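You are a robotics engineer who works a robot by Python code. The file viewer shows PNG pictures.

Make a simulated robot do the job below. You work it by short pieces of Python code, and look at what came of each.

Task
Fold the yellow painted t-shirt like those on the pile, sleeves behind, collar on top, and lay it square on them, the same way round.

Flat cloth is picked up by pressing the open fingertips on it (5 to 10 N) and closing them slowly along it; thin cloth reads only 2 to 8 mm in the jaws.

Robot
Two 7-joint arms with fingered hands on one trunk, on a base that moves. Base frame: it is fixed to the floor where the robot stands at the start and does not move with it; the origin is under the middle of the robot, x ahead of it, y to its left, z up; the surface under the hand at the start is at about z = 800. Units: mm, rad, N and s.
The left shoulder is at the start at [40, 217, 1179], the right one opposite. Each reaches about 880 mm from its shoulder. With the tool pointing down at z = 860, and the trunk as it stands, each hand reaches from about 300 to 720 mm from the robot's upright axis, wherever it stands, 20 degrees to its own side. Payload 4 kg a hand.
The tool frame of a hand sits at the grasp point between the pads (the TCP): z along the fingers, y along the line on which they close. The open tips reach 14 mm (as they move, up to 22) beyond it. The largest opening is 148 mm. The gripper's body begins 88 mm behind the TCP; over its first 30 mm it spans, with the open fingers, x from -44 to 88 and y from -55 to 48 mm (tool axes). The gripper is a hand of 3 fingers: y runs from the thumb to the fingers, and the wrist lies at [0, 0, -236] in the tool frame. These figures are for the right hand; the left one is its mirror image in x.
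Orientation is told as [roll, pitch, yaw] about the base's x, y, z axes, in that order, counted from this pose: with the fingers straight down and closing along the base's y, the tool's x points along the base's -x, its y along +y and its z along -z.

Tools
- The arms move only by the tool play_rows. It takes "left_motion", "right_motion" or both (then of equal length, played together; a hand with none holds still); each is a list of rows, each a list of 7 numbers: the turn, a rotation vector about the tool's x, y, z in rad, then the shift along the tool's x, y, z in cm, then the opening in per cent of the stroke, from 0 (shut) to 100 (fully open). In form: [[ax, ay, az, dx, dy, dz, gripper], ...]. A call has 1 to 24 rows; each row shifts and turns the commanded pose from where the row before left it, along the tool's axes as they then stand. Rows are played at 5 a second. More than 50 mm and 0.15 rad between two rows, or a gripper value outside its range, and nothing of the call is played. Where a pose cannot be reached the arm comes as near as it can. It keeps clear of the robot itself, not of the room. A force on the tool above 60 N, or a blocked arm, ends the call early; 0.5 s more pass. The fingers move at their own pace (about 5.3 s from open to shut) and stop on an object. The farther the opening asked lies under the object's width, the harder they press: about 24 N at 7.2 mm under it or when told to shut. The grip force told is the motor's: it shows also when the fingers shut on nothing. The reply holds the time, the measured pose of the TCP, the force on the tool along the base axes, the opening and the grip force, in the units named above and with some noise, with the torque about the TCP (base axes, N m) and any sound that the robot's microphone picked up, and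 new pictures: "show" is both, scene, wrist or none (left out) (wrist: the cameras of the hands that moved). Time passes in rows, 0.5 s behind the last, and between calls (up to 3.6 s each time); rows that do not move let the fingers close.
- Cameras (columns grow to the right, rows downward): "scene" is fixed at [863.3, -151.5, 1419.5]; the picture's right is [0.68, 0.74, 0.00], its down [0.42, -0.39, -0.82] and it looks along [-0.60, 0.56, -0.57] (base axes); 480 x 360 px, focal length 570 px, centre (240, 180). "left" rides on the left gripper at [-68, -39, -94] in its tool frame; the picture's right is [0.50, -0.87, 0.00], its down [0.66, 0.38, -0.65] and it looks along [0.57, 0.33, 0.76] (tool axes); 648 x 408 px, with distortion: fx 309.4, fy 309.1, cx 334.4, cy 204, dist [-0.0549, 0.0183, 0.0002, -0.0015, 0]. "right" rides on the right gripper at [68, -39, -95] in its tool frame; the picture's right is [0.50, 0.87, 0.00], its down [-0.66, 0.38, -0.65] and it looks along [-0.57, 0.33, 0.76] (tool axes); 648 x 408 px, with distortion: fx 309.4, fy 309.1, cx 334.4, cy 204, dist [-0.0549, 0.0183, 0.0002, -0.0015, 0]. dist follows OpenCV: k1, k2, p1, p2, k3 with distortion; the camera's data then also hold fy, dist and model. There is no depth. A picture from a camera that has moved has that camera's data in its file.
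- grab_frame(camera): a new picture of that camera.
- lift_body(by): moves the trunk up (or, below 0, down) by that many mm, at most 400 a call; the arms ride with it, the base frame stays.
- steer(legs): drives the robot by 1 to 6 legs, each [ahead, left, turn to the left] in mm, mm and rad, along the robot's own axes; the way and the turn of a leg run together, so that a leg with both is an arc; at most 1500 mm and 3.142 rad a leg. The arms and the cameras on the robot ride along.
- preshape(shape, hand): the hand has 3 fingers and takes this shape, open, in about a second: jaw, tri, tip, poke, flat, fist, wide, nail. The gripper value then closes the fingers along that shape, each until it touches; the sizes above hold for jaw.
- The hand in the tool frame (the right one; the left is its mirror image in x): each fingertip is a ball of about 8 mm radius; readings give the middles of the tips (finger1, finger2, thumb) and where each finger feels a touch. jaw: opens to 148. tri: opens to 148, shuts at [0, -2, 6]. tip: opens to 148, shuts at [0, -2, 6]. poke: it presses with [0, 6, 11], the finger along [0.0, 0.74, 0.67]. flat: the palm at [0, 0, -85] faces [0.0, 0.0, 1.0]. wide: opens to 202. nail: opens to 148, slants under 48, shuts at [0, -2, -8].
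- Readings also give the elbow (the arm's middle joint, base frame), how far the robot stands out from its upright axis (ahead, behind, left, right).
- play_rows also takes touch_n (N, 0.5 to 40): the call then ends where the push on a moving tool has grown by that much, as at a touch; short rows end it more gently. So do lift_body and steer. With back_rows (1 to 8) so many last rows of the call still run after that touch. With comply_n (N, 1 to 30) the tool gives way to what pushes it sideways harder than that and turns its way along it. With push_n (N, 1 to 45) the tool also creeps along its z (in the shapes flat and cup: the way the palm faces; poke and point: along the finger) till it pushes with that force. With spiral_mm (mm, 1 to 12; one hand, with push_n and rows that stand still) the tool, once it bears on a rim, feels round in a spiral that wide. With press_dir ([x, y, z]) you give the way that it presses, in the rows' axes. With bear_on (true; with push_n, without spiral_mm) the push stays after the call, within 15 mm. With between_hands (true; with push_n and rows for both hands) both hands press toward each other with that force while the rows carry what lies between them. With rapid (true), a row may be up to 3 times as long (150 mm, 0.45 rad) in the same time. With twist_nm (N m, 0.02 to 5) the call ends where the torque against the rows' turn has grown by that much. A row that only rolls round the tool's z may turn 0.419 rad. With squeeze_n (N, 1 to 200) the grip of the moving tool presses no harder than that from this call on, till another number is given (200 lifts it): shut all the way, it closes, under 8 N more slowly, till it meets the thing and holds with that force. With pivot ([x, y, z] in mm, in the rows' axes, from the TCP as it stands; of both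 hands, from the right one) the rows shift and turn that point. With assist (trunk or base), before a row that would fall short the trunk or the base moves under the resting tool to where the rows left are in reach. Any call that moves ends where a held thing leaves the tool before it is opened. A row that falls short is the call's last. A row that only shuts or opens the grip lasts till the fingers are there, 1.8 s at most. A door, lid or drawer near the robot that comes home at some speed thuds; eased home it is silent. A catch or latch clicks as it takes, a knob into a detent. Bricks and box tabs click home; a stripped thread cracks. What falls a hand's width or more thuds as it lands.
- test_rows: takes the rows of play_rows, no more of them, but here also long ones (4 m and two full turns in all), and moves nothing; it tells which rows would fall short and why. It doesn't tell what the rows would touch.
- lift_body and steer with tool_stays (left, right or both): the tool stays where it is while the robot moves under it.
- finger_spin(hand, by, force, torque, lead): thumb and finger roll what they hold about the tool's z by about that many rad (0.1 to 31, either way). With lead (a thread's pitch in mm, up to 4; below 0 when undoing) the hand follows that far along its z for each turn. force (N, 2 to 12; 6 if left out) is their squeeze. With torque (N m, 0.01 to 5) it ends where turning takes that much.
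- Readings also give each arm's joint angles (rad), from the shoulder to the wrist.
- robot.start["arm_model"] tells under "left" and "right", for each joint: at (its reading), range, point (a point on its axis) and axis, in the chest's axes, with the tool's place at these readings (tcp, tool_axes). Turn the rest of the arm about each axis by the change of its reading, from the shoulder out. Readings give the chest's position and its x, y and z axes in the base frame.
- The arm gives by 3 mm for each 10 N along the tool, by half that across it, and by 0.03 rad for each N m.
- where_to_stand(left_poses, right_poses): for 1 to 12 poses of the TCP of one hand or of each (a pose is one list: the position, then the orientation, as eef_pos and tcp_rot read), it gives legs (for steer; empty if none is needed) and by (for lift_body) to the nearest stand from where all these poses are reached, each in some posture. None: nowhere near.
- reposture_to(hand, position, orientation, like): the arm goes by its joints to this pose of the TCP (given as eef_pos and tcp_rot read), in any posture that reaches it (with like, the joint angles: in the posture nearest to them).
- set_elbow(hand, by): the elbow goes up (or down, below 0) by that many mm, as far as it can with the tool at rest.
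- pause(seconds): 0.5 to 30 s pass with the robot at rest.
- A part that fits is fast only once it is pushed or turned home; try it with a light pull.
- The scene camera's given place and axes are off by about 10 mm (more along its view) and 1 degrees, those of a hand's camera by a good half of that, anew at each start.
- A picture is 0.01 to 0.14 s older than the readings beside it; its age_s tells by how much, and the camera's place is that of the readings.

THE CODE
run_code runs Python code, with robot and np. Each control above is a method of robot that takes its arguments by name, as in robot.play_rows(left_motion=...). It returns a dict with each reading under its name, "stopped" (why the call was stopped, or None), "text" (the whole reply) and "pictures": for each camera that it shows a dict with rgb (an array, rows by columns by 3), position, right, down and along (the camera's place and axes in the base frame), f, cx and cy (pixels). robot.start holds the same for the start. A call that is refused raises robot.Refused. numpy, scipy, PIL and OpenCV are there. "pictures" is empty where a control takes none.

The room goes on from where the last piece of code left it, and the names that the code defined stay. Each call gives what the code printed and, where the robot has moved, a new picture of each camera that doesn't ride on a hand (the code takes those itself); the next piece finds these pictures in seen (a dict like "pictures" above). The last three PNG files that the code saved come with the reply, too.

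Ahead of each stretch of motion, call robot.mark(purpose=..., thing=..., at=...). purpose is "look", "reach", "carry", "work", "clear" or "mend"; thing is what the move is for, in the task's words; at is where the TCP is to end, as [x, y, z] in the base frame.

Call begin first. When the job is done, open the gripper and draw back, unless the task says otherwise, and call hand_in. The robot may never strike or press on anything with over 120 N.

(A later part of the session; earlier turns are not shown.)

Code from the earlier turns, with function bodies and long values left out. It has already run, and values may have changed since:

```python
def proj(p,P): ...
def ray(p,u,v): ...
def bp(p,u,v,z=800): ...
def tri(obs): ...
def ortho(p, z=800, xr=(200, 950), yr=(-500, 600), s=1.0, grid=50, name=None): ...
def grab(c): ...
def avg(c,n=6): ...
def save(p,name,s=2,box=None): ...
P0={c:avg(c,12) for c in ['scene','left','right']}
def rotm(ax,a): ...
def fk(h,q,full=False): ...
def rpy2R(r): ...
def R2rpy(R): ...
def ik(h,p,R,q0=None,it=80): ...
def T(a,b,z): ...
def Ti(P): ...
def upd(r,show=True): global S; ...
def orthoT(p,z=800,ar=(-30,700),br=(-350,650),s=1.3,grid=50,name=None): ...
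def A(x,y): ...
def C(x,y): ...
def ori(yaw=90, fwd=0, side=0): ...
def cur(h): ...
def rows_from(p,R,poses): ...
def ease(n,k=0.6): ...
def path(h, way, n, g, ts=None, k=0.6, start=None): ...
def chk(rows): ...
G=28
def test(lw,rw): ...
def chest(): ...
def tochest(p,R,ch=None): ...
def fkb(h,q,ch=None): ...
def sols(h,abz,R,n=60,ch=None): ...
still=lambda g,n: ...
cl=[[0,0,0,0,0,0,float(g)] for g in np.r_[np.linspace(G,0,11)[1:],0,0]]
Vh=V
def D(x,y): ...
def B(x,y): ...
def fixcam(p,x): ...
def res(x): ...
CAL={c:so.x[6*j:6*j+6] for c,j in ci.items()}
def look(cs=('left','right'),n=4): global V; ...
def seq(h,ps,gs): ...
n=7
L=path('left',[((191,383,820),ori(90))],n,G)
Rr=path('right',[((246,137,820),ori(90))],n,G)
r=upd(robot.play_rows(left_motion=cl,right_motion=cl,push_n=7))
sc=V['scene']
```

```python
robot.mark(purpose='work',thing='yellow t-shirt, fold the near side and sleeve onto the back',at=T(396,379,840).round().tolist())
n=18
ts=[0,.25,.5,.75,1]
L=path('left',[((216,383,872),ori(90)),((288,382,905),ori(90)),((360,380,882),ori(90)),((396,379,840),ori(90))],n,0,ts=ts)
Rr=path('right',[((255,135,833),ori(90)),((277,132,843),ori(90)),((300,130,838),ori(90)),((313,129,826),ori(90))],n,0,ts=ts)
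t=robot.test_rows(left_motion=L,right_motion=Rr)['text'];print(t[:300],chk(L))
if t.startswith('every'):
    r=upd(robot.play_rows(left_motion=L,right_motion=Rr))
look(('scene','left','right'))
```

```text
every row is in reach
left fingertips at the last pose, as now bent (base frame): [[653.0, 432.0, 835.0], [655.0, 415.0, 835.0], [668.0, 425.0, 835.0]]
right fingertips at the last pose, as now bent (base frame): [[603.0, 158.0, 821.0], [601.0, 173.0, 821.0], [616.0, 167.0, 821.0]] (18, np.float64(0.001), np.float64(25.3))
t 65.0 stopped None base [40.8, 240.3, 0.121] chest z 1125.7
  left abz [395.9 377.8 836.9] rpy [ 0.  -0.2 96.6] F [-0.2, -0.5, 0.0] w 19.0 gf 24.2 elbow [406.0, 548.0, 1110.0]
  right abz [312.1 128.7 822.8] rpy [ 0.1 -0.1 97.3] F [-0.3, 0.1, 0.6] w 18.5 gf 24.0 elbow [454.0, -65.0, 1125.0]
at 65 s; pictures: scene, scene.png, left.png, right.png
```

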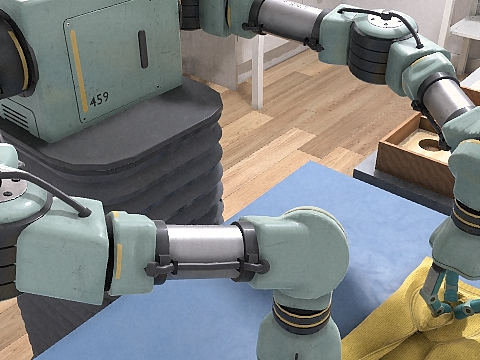

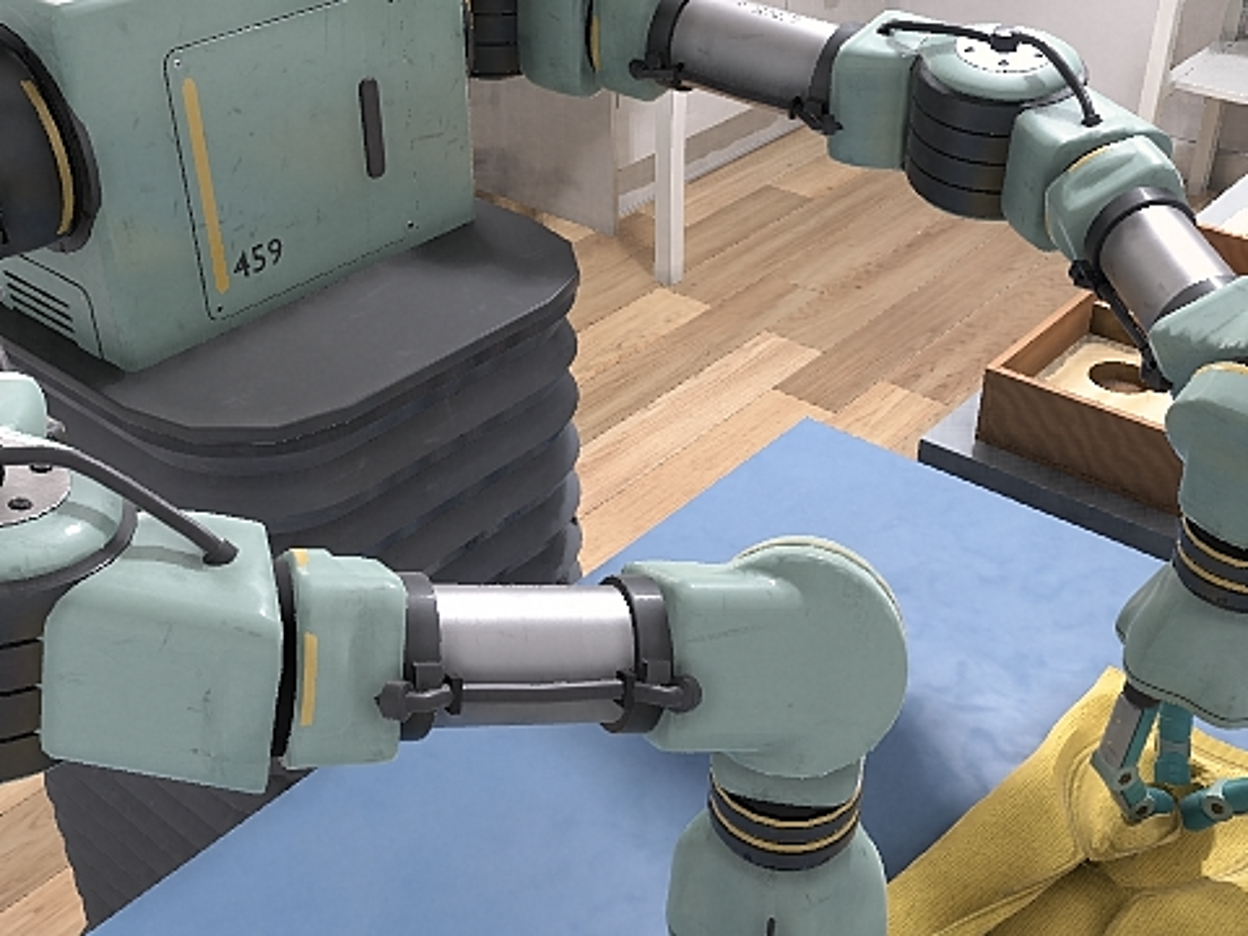

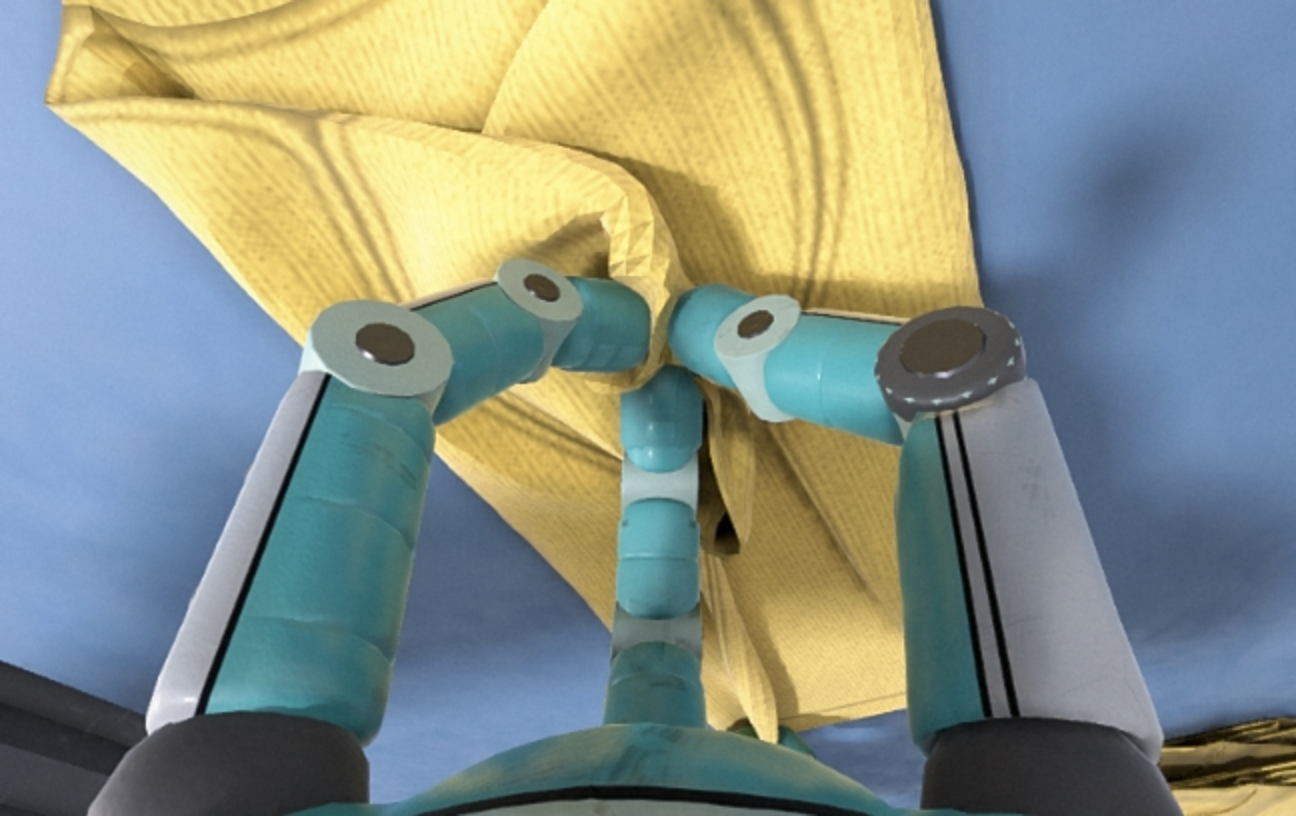

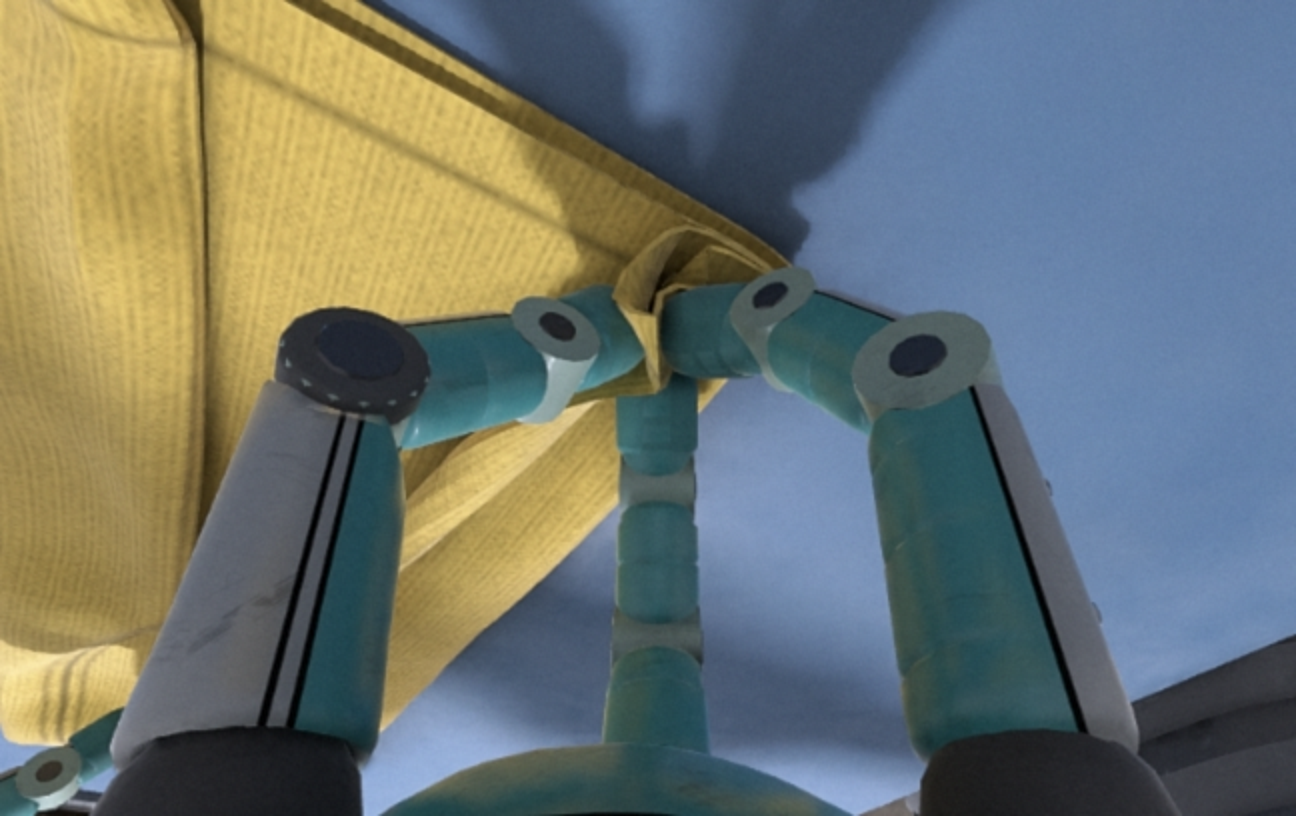

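```python
orthoT(V['scene'],z=808,ar=(200,520),br=(50,550),s=2.4,name='a.png')
orthoT(V['left'],z=808,ar=(200,520),br=(50,550),s=2.4,name='b.png')
orthoT(V['right'],z=808,ar=(200,520),br=(50,550),s=2.4,name='c.png')
```

```text
at 65 s; pictures: a.png, b.png, c.png
```

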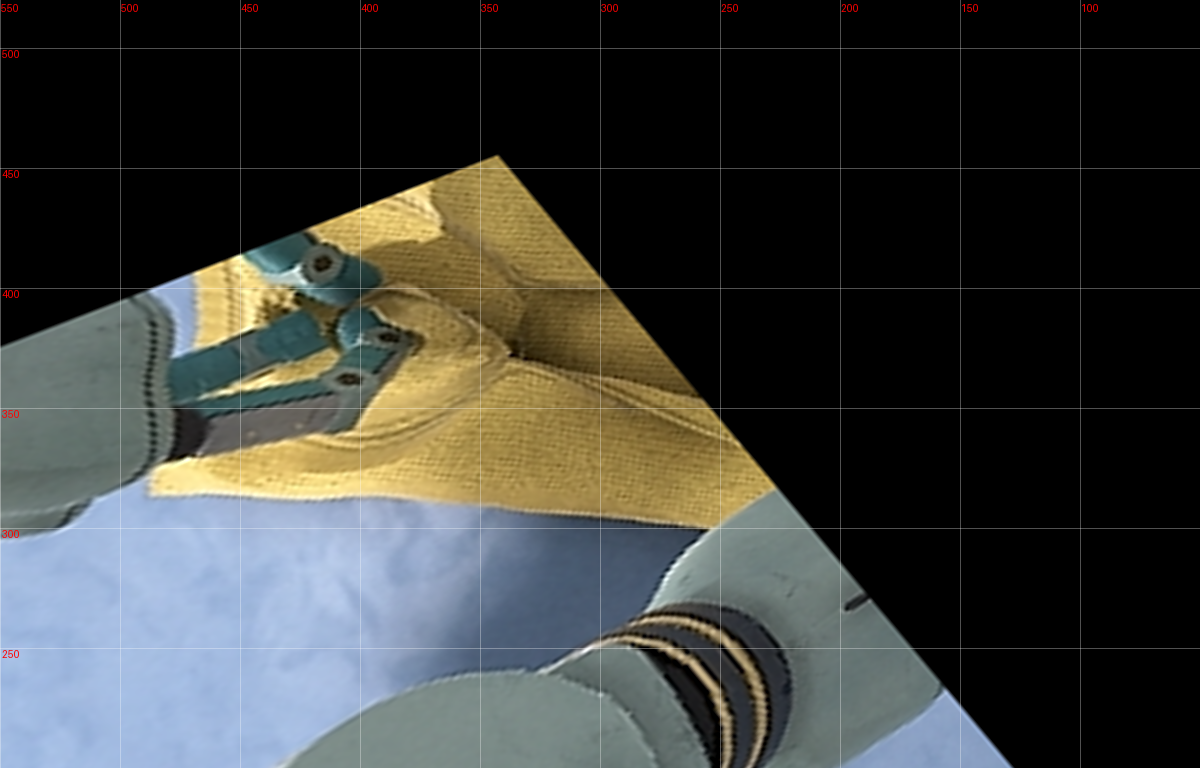

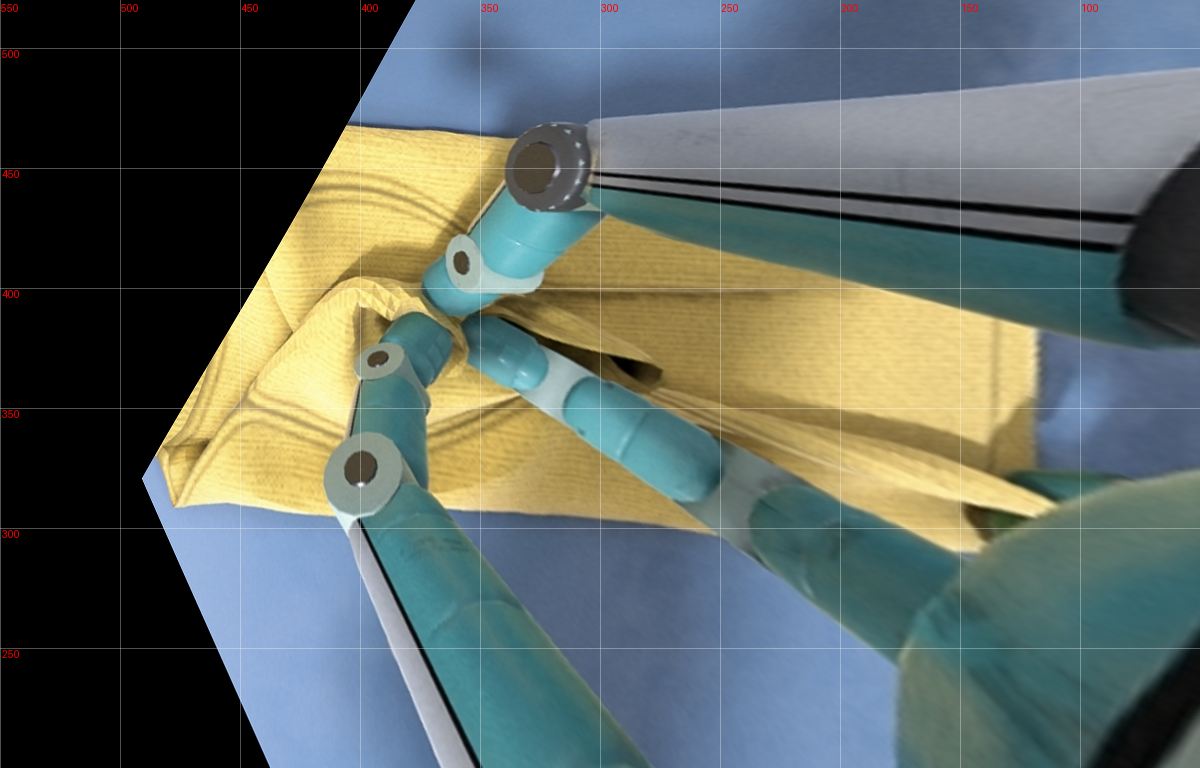

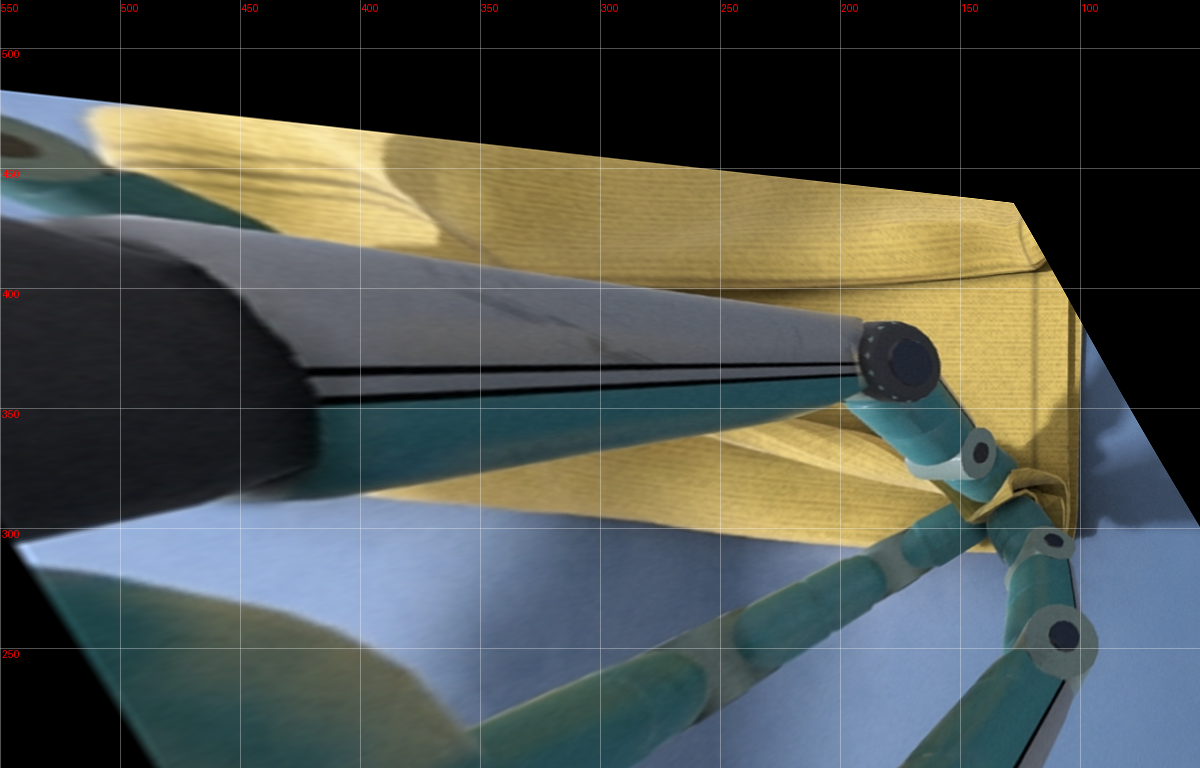

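```python
pr=fixcam(P0['right'],CAL['right']);pl=fixcam(Vh['left'],CAL['left'])
def E(x,y): return (110+x/7,180+y/7)
def F(x,y): return (570+x/9,85+y/9)
for k,a,b in [('top collar tip near',E(760,465),F(512,325)),('low collar tip near',E(815,405),F(428,262)),('top shoulder near',E(640,342),F(337,520)),('top hem corner',E(712,355),F(328,455)),('low hem corner',E(772,292),F(250,385))]:
    X,e=tri([(pr,*a),(pl,*b)]);print(k,Ti(X).round(1),e)
orthoT(pr,z=826,ar=(370,640),br=(-270,20),s=3,name='a.png');orthoT(pl,z=826,ar=(370,640),br=(-270,20),s=3,name='b.png')
```

```text
top collar tip near [437.1 -27.7 830.5] [array([-0.1,  0.2]), array([-0.2, -0.1])]
low collar tip near [433.5 -20.  811.2] [array([-0. ,  0.1]), array([-0.1, -0. ])]
top shoulder near [402.9 -59.4 833.1] [array([-0.3,  0.4]), array([-0.4, -0.2])]
top hem corner [403.3 -43.7 830.2] [array([-0.1,  0.1]), array([-0.1, -0. ])]
low hem corner [400.8 -36.2 808.7] [array([0., 0.]), array([0., 0.])]
at 65 s; pictures: a.png, b.png
```

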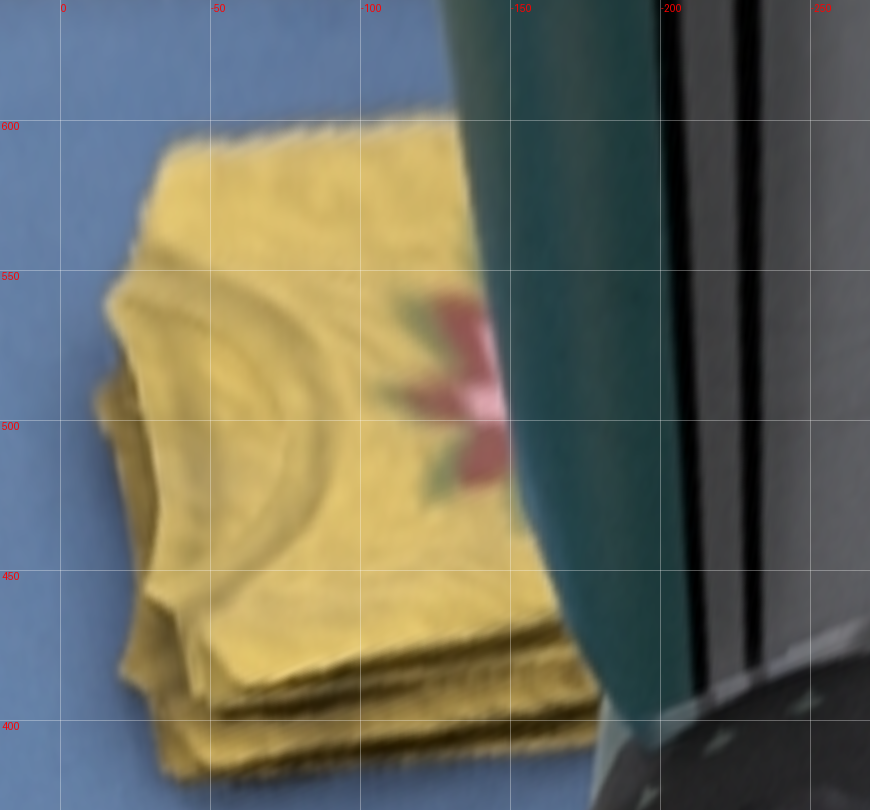

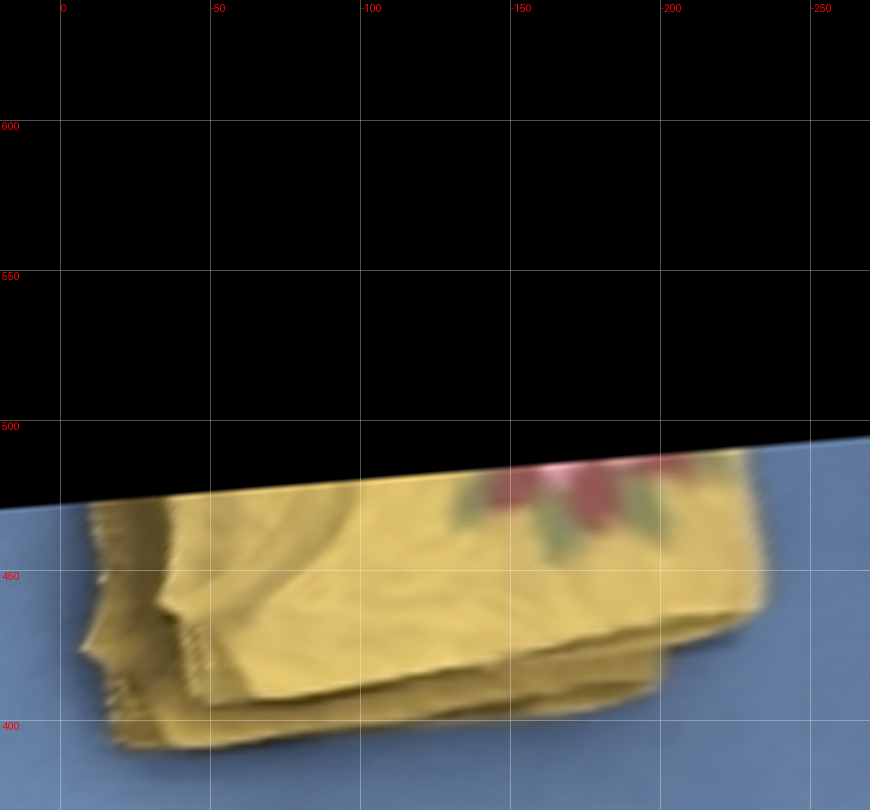

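```python
robot.mark(purpose='mend',thing='yellow t-shirt, ease the second side fold back to the width of the pile',at=T(364,381,838).round().tolist())
n=14
ts=[0,.33,.55,.78,1]
L=path('left',[((345,381,888),ori(90)),((310,383,900),ori(90)),((340,382,873),ori(90)),((363,381,838),ori(90))],n,0,ts=ts,k=0.4)
Rr=path('right',[((297,128,836),ori(90)),((286,127,840),ori(90)),((296,126,833),ori(90)),((303,126,823),ori(90))],n,0,ts=ts,k=0.4)
r=upd(robot.play_rows(left_motion=L,right_motion=Rr))
look(())
orthoT(V['scene'],z=808,ar=(200,520),br=(50,550),s=2.4,name='a.png')
orthoT(V['left'],z=808,ar=(200,520),br=(50,550),s=2.4,name='b.png')
orthoT(V['right'],z=808,ar=(200,520),br=(50,550),s=2.4,name='c.png')
```

```text
t 68.3 stopped None base [40.8, 240.3, 0.121] chest z 1125.7
  left abz [362.2 381.4 838. ] rpy [ 0.1 -0.2 97. ] F [-0.2, 0.0, 0.3] w 19.0 gf 24.1 elbow [395.0, 584.0, 1114.0]
  right abz [303.1 126.4 823. ] rpy [ 0.   0.2 96.8] F [-0.5, 0.7, 0.6] w 18.5 gf 24.1 elbow [453.0, -71.0, 1126.0]
at 68 s; pictures: scene, a.png, b.png, c.png
```

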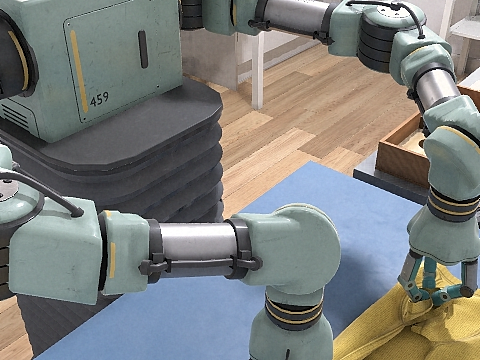

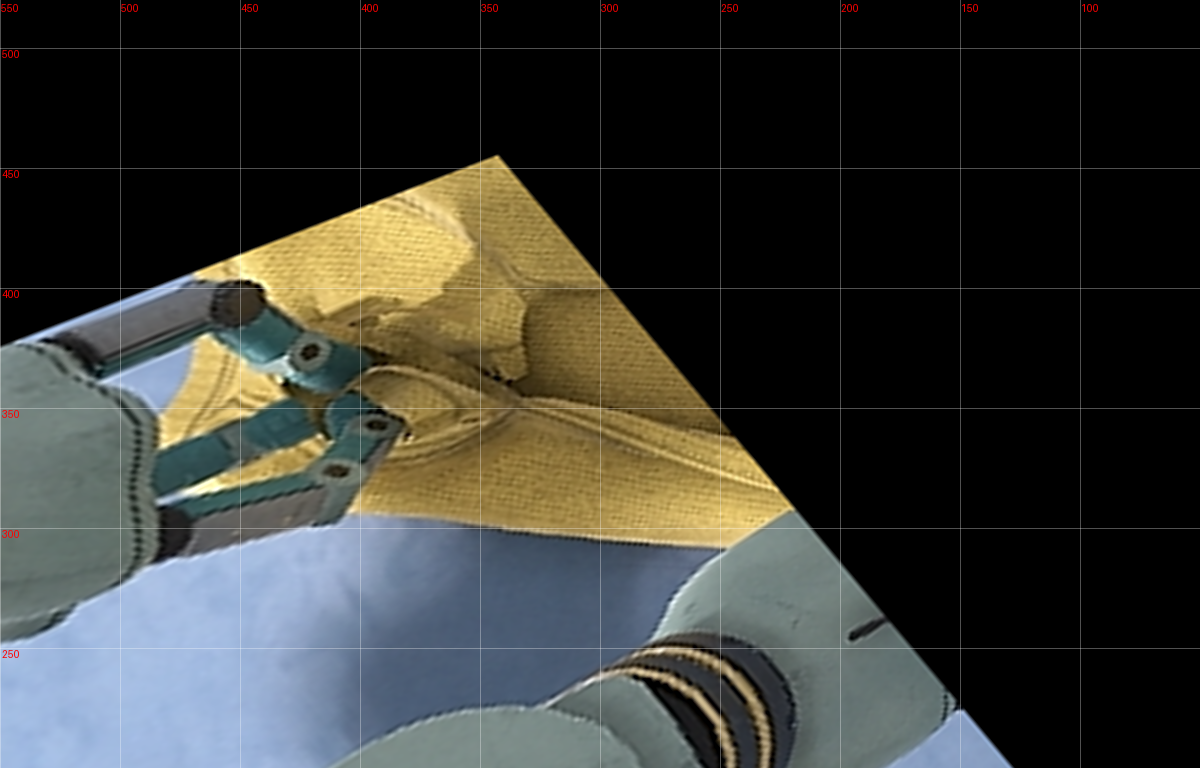

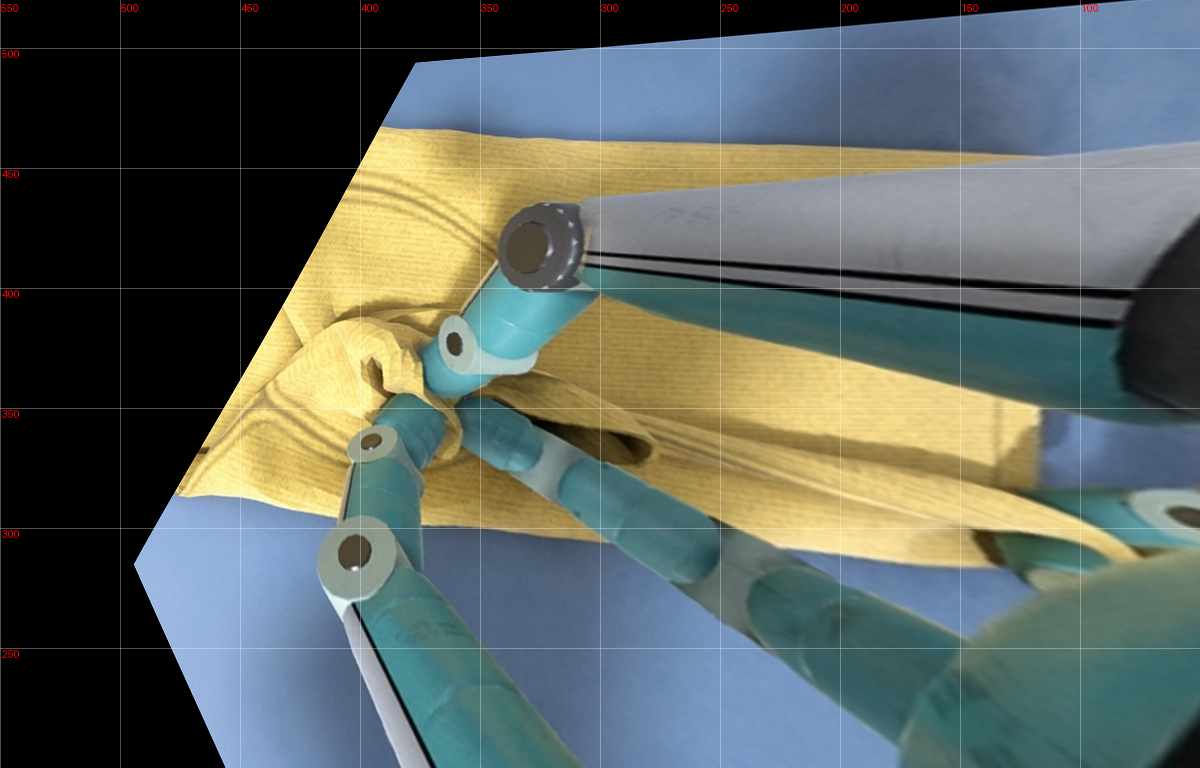

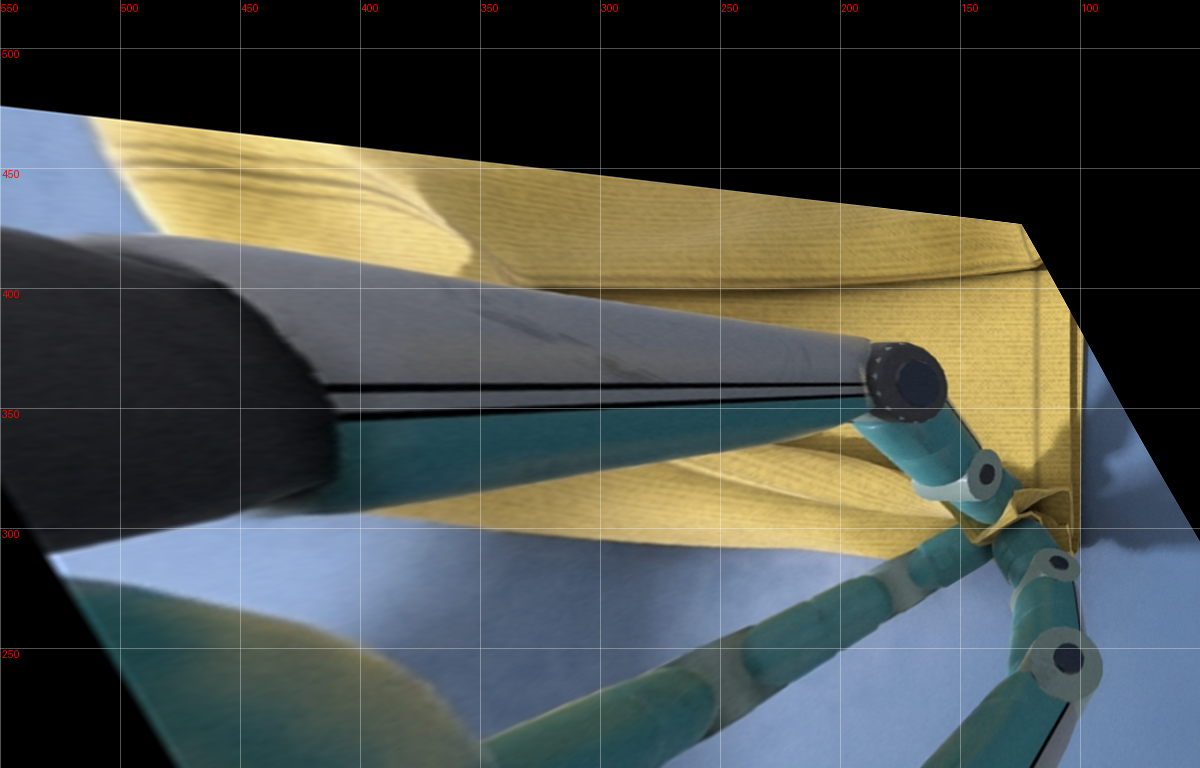

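```python
robot.mark(purpose='clear',thing='yellow t-shirt, near side',at=T(405,381,930).round().tolist())
gs=[0,0,6,12,17,21,24,G,G,G,G,G,G,G]
Lp=[(372,381,836),(380,381,833),(383,381,832),(387,381,831),(392,381,831),(398,381,831),(404,381,832),(410,381,835),(415,381,842),(417,381,855),(416,381,874),(412,381,896),(406,381,917),(402,381,930)]
Rp=[(305,126,822),(307,126,821),(310,126,821),(314,126,820),(319,126,820),(325,126,820),(331,126,821),(337,126,824),(342,126,831),(345,126,844),(345,126,863),(342,126,885),(338,126,906),(335,126,920)]
L=seq('left',[(p,ori(90,0)) for p in Lp],gs);Rr=seq('right',[(p,ori(90,0)) for p in Rp],gs)
t=robot.test_rows(left_motion=L,right_motion=Rr)['text'];print(t[:300],chk(L))
r=upd(robot.play_rows(left_motion=L,right_motion=Rr))
look(('scene','left','right'))
```

```text
every row is in reach
left fingertips at the last pose, as now bent (base frame): [[660.0, 436.0, 928.0], [662.0, 419.0, 928.0], [675.0, 429.0, 928.0]]
right fingertips at the last pose, as now bent (base frame): [[626.0, 157.0, 918.0], [624.0, 173.0, 918.0], [639.0, 167.0, 918.0]] (14, np.float64(0.004), np.float64(22.4))
t 72.1 stopped None base [40.8, 240.3, 0.121] chest z 1125.7
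  left abz [402.4 381.1 930.2] rpy [ 0.   0.2 97.1] F [0.4, 0.2, -0.4] w 41.2 gf 0.1 elbow [404.0, 544.0, 1169.0]
  right abz [334.9 126.2 920. ] rpy [ 0.   0.2 96.8] F [-0.6, 0.0, 0.6] w 41.6 gf 0.1 elbow [452.0, -54.0, 1185.0]
at 72 s; pictures: scene, scene.png, left.png, right.png
```

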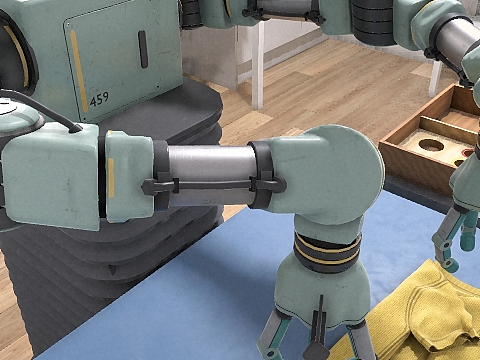

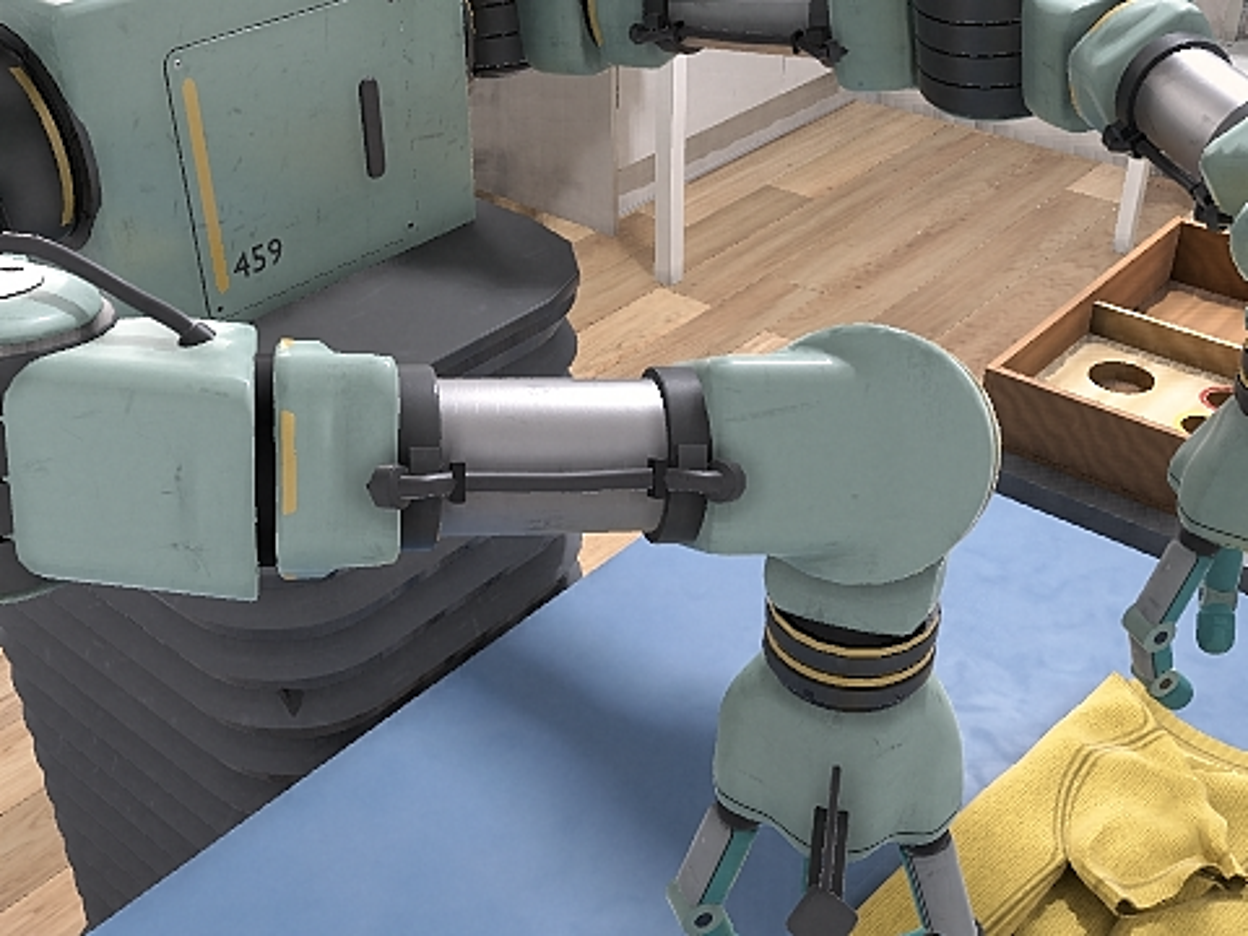

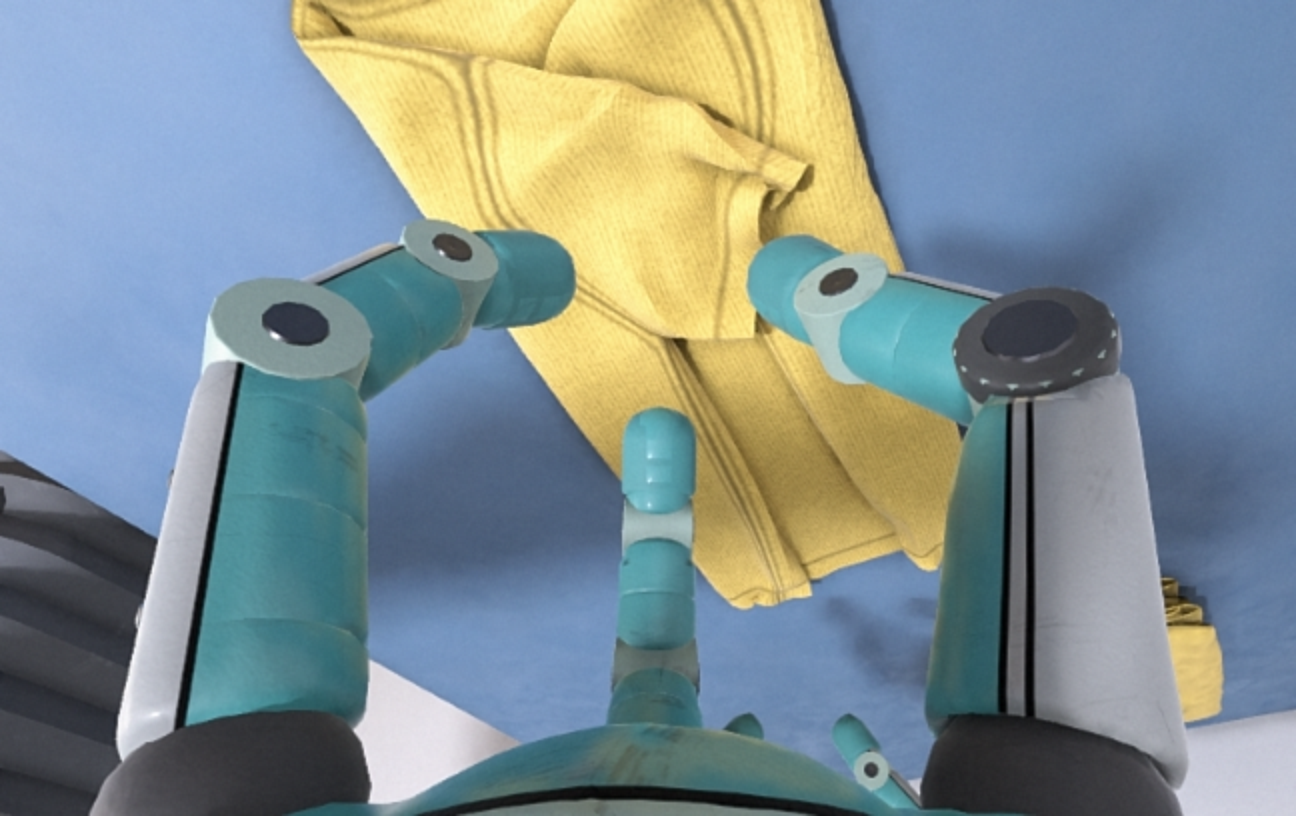

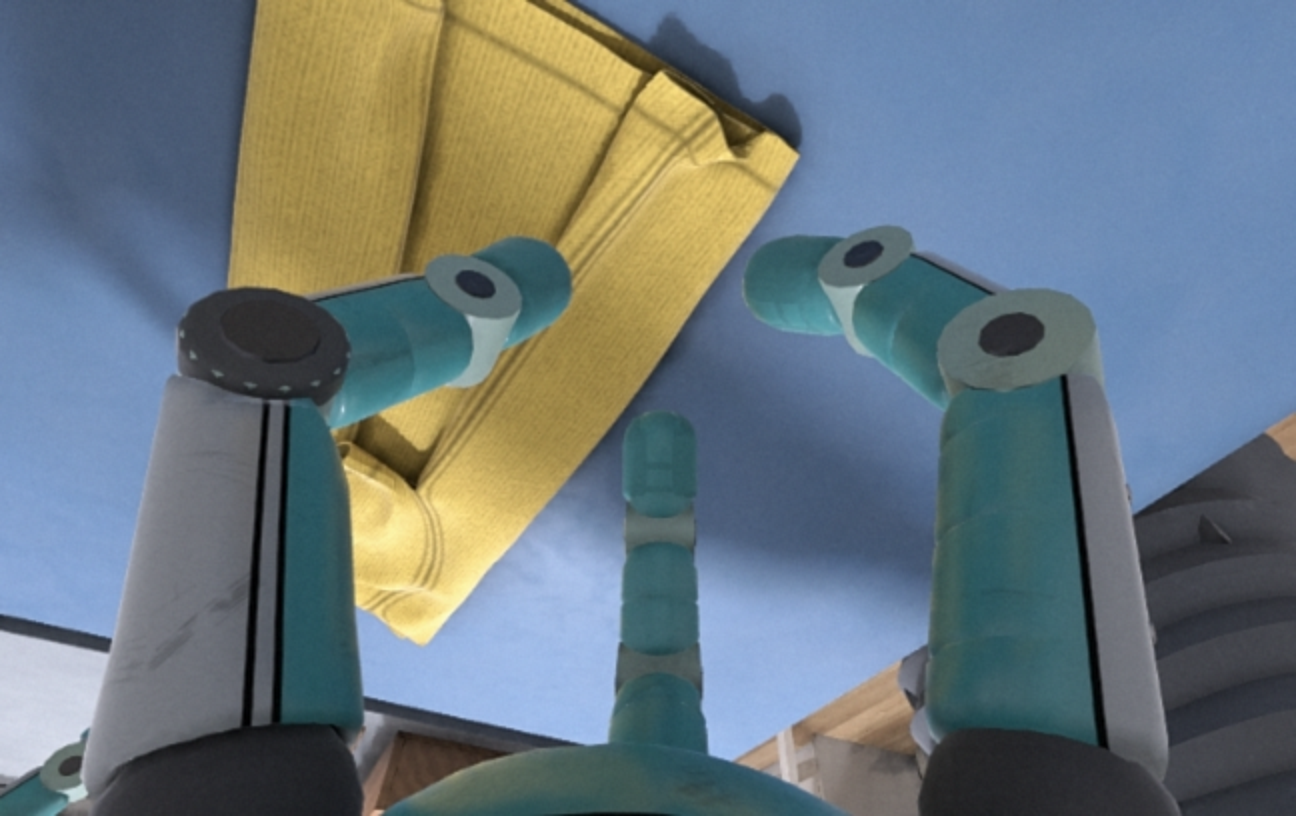

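```python
Vs=V
orthoT(V['scene'],z=808,ar=(200,520),br=(50,550),s=2.4,name='a.png')
orthoT(V['left'],z=808,ar=(200,520),br=(50,550),s=2.4,name='b.png')
orthoT(V['right'],z=808,ar=(200,520),br=(50,550),s=2.4,name='c.png')
for k,obs_ in {'shoulder near':[(V['left'],*C(297,40)),(V['right'],*C(425,645)),(V['scene'],*D(1117,672))],'hem near':[(V['left'],*C(738,607)),(V['right'],*C(799,155))],'cuff tip':[(V['left'],*C(812,166)),(V['scene'],*D(1240,885))],'armpit':[(V['left'],*C(672,339)),(V['right'],*C(417,487)),(V['scene'],*D(1068,862))],'hem flap tip':[(V['left'],*C(811,596)),(V['right'],*C(661,71))]}.items():
    X,e=tri(obs_);print(k,Ti(X).round(1),e)
```

```text
shoulder near [322.9 472.  818.6] [array([-1. ,  0.1]), array([-0.7, -0.1]), array([-0.5,  0.1])]
hem near [297.2  99.2 807.1] [array([-0.5,  0.3]), array([-0.8, -0.8])]
cuff tip [444.4 358.2 822.2] [array([-2.6,  1.8]), array([1.6, 0.7])]
armpit [367.8 318.  818.8] [array([-1.6,  0.6]), array([-1.6, -0.3]), array([-0.3,  0.4])]
hem flap tip [349.8  98.7 814.1] [array([ 0.9, -0.3]), array([1.4, 1.3])]
at 72 s; pictures: a.png, b.png, c.png
```

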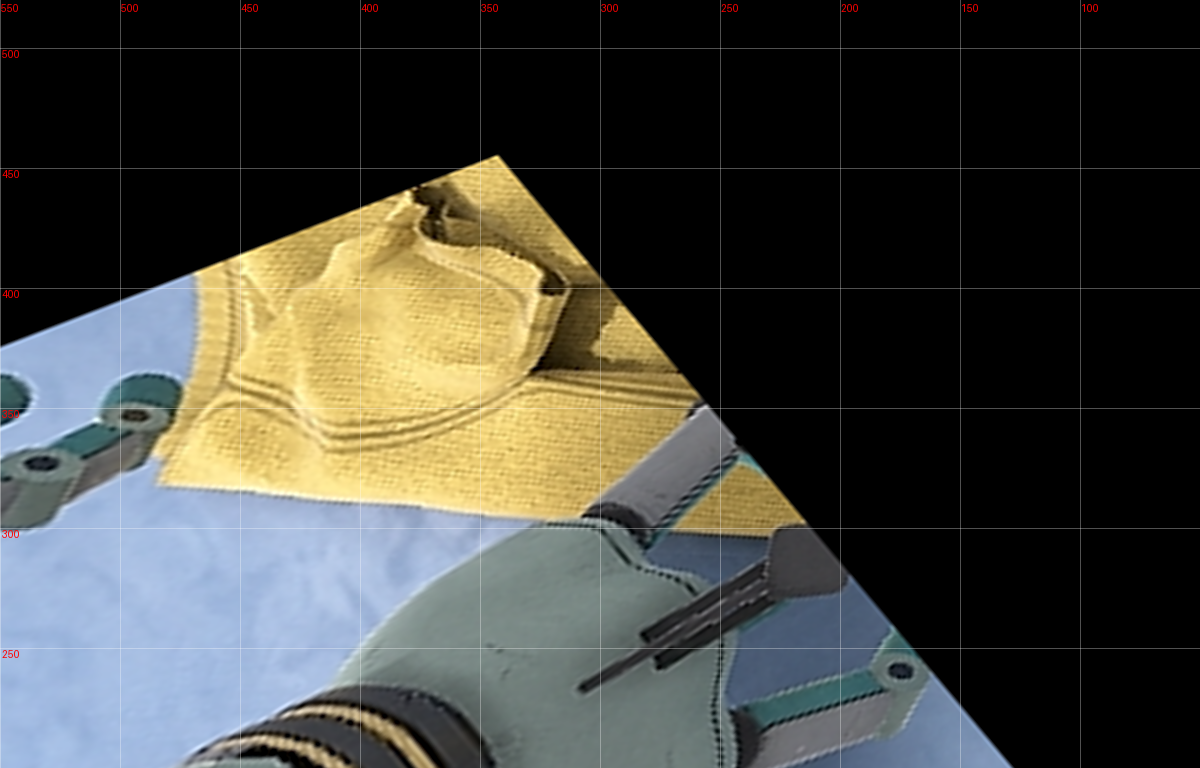

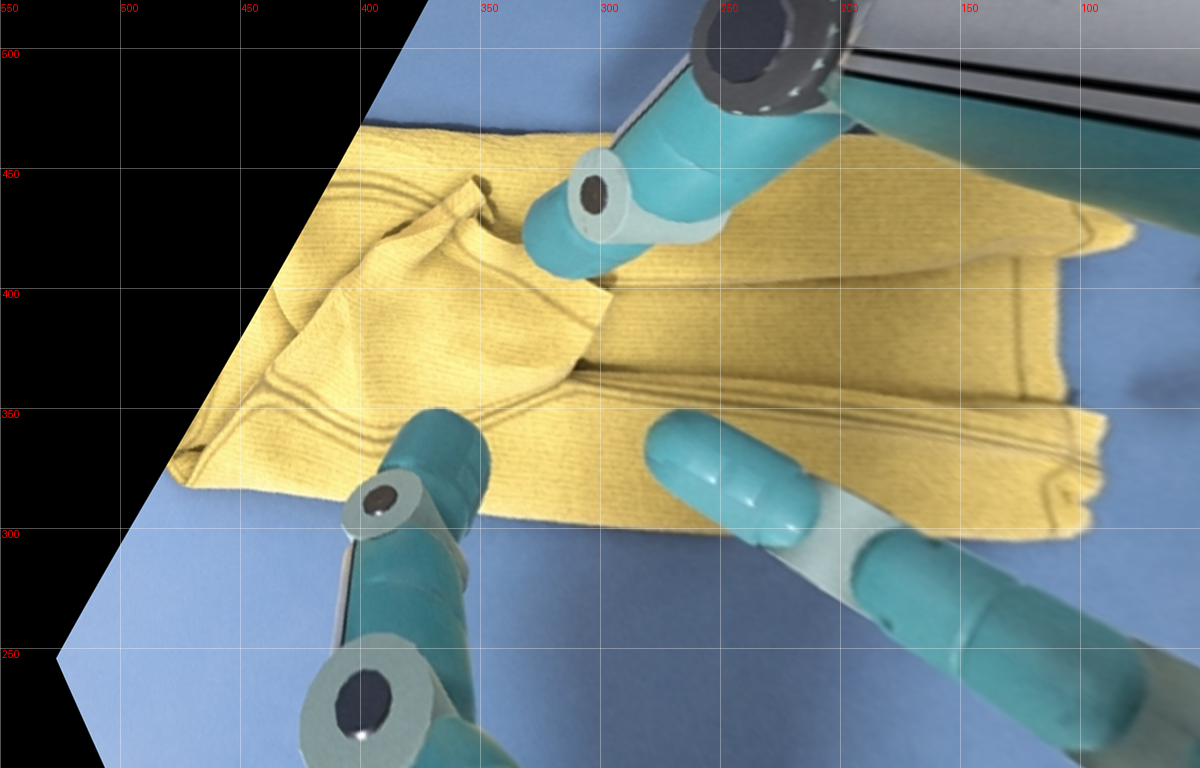

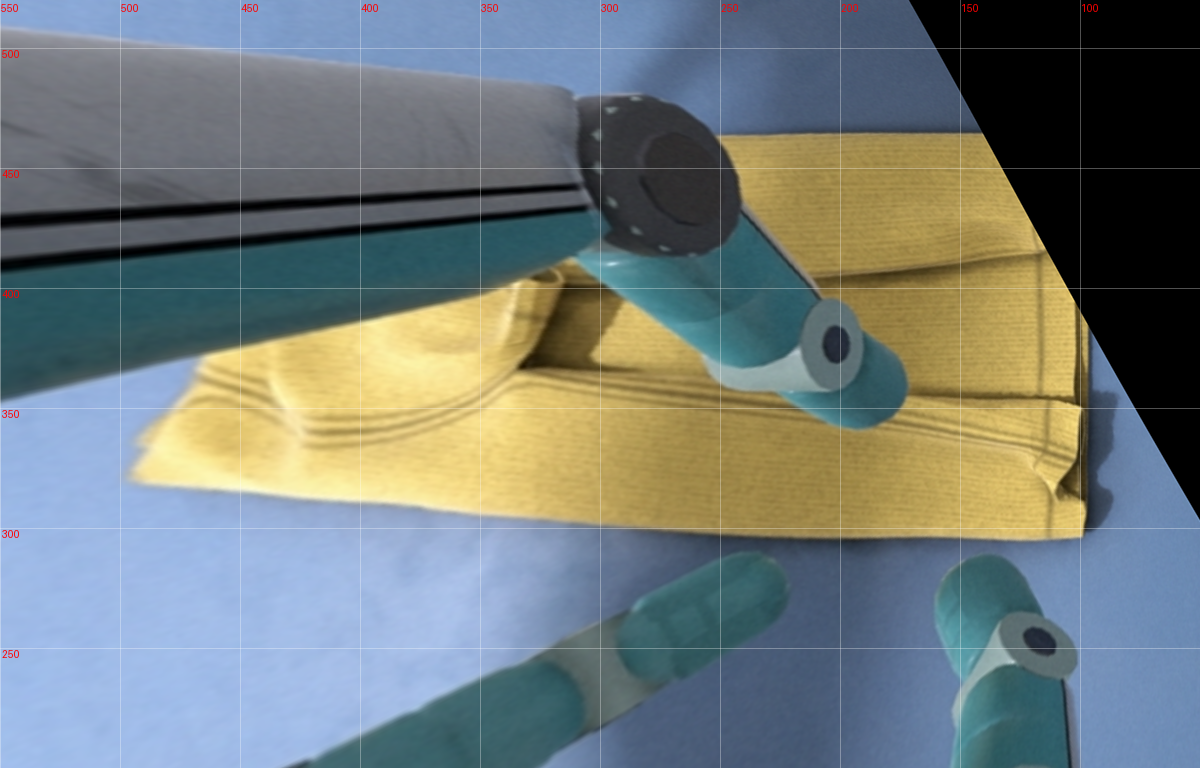

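```python
c0=np.array([385.,290]);c1=np.array([222.,272]);ang0=87.7
def slide_pose(h,t,stretch=0):
    c=c0+(c1-c0)*t; an=np.radians(ang0*(1-t)); d=np.array([np.cos(an),np.sin(an)]); nrm=np.array([np.sin(an),-np.cos(an)])
    if h=='left':
        p=c+(117+stretch)*d-4*nrm; yaw=120-2.3-ang0*t; tl=-2*d
    else:
        p=c-128*d+0*nrm; yaw=180-2.3-ang0*t; tl=2*d
    return p,ori(yaw,tl[0],tl[1])
def rowsT(h,way,g): return rows_from(*cur(h),[(T(*p),R,g) for p,R in way])
lw=[((*slide_pose('left',t)[0],820),slide_pose('left',t)[1]) for t in np.linspace(0,1,7)]
rw=[((*slide_pose('right',t)[0],820),slide_pose('right',t)[1]) for t in np.linspace(0,1,7)]
for p,R in (lw[0],rw[0]):
    print(np.round(p),[Ti(T(*p)+R@np.array(x)).round(1).tolist() for x in ([58,33,6],[-58,33,6],[0,-67,6])])
# then the shoulders, side by side, and the cross fold
lw+=[((380,330,900),ori(60)),((398,330,815),ori(90)),((230,330,930),ori(90)),((45,330,830),ori(90))]
rw+=[((200,190,900),ori(90)),((398,214,815),ori(90)),((230,214,930),ori(90)),((45,214,830),ori(90))]
print(robot.test_rows(left_motion=rowsT('left',lw,28),right_motion=rowsT('right',rw,28))['text'])
```

```text
[386. 407. 820.] [[383.4, 340.2, 816.3], [329.5, 442.8, 812.8], [445.0, 438.0, 812.8]]
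[380. 162. 820.] [[436.5, 127.0, 812.9], [320.6, 131.7, 812.9], [382.6, 229.2, 816.3]]
every row is in reach
left fingertips at the last pose, as now bent (base frame): [[299.0, 356.0, 823.0], [305.0, 307.0, 823.0], [345.0, 337.0, 823.0]]
right fingertips at the last pose, as now bent (base frame): [[319.0, 191.0, 824.0], [314.0, 241.0, 825.0], [359.0, 221.0, 824.0]]
at 72 s; pictures: scene
```

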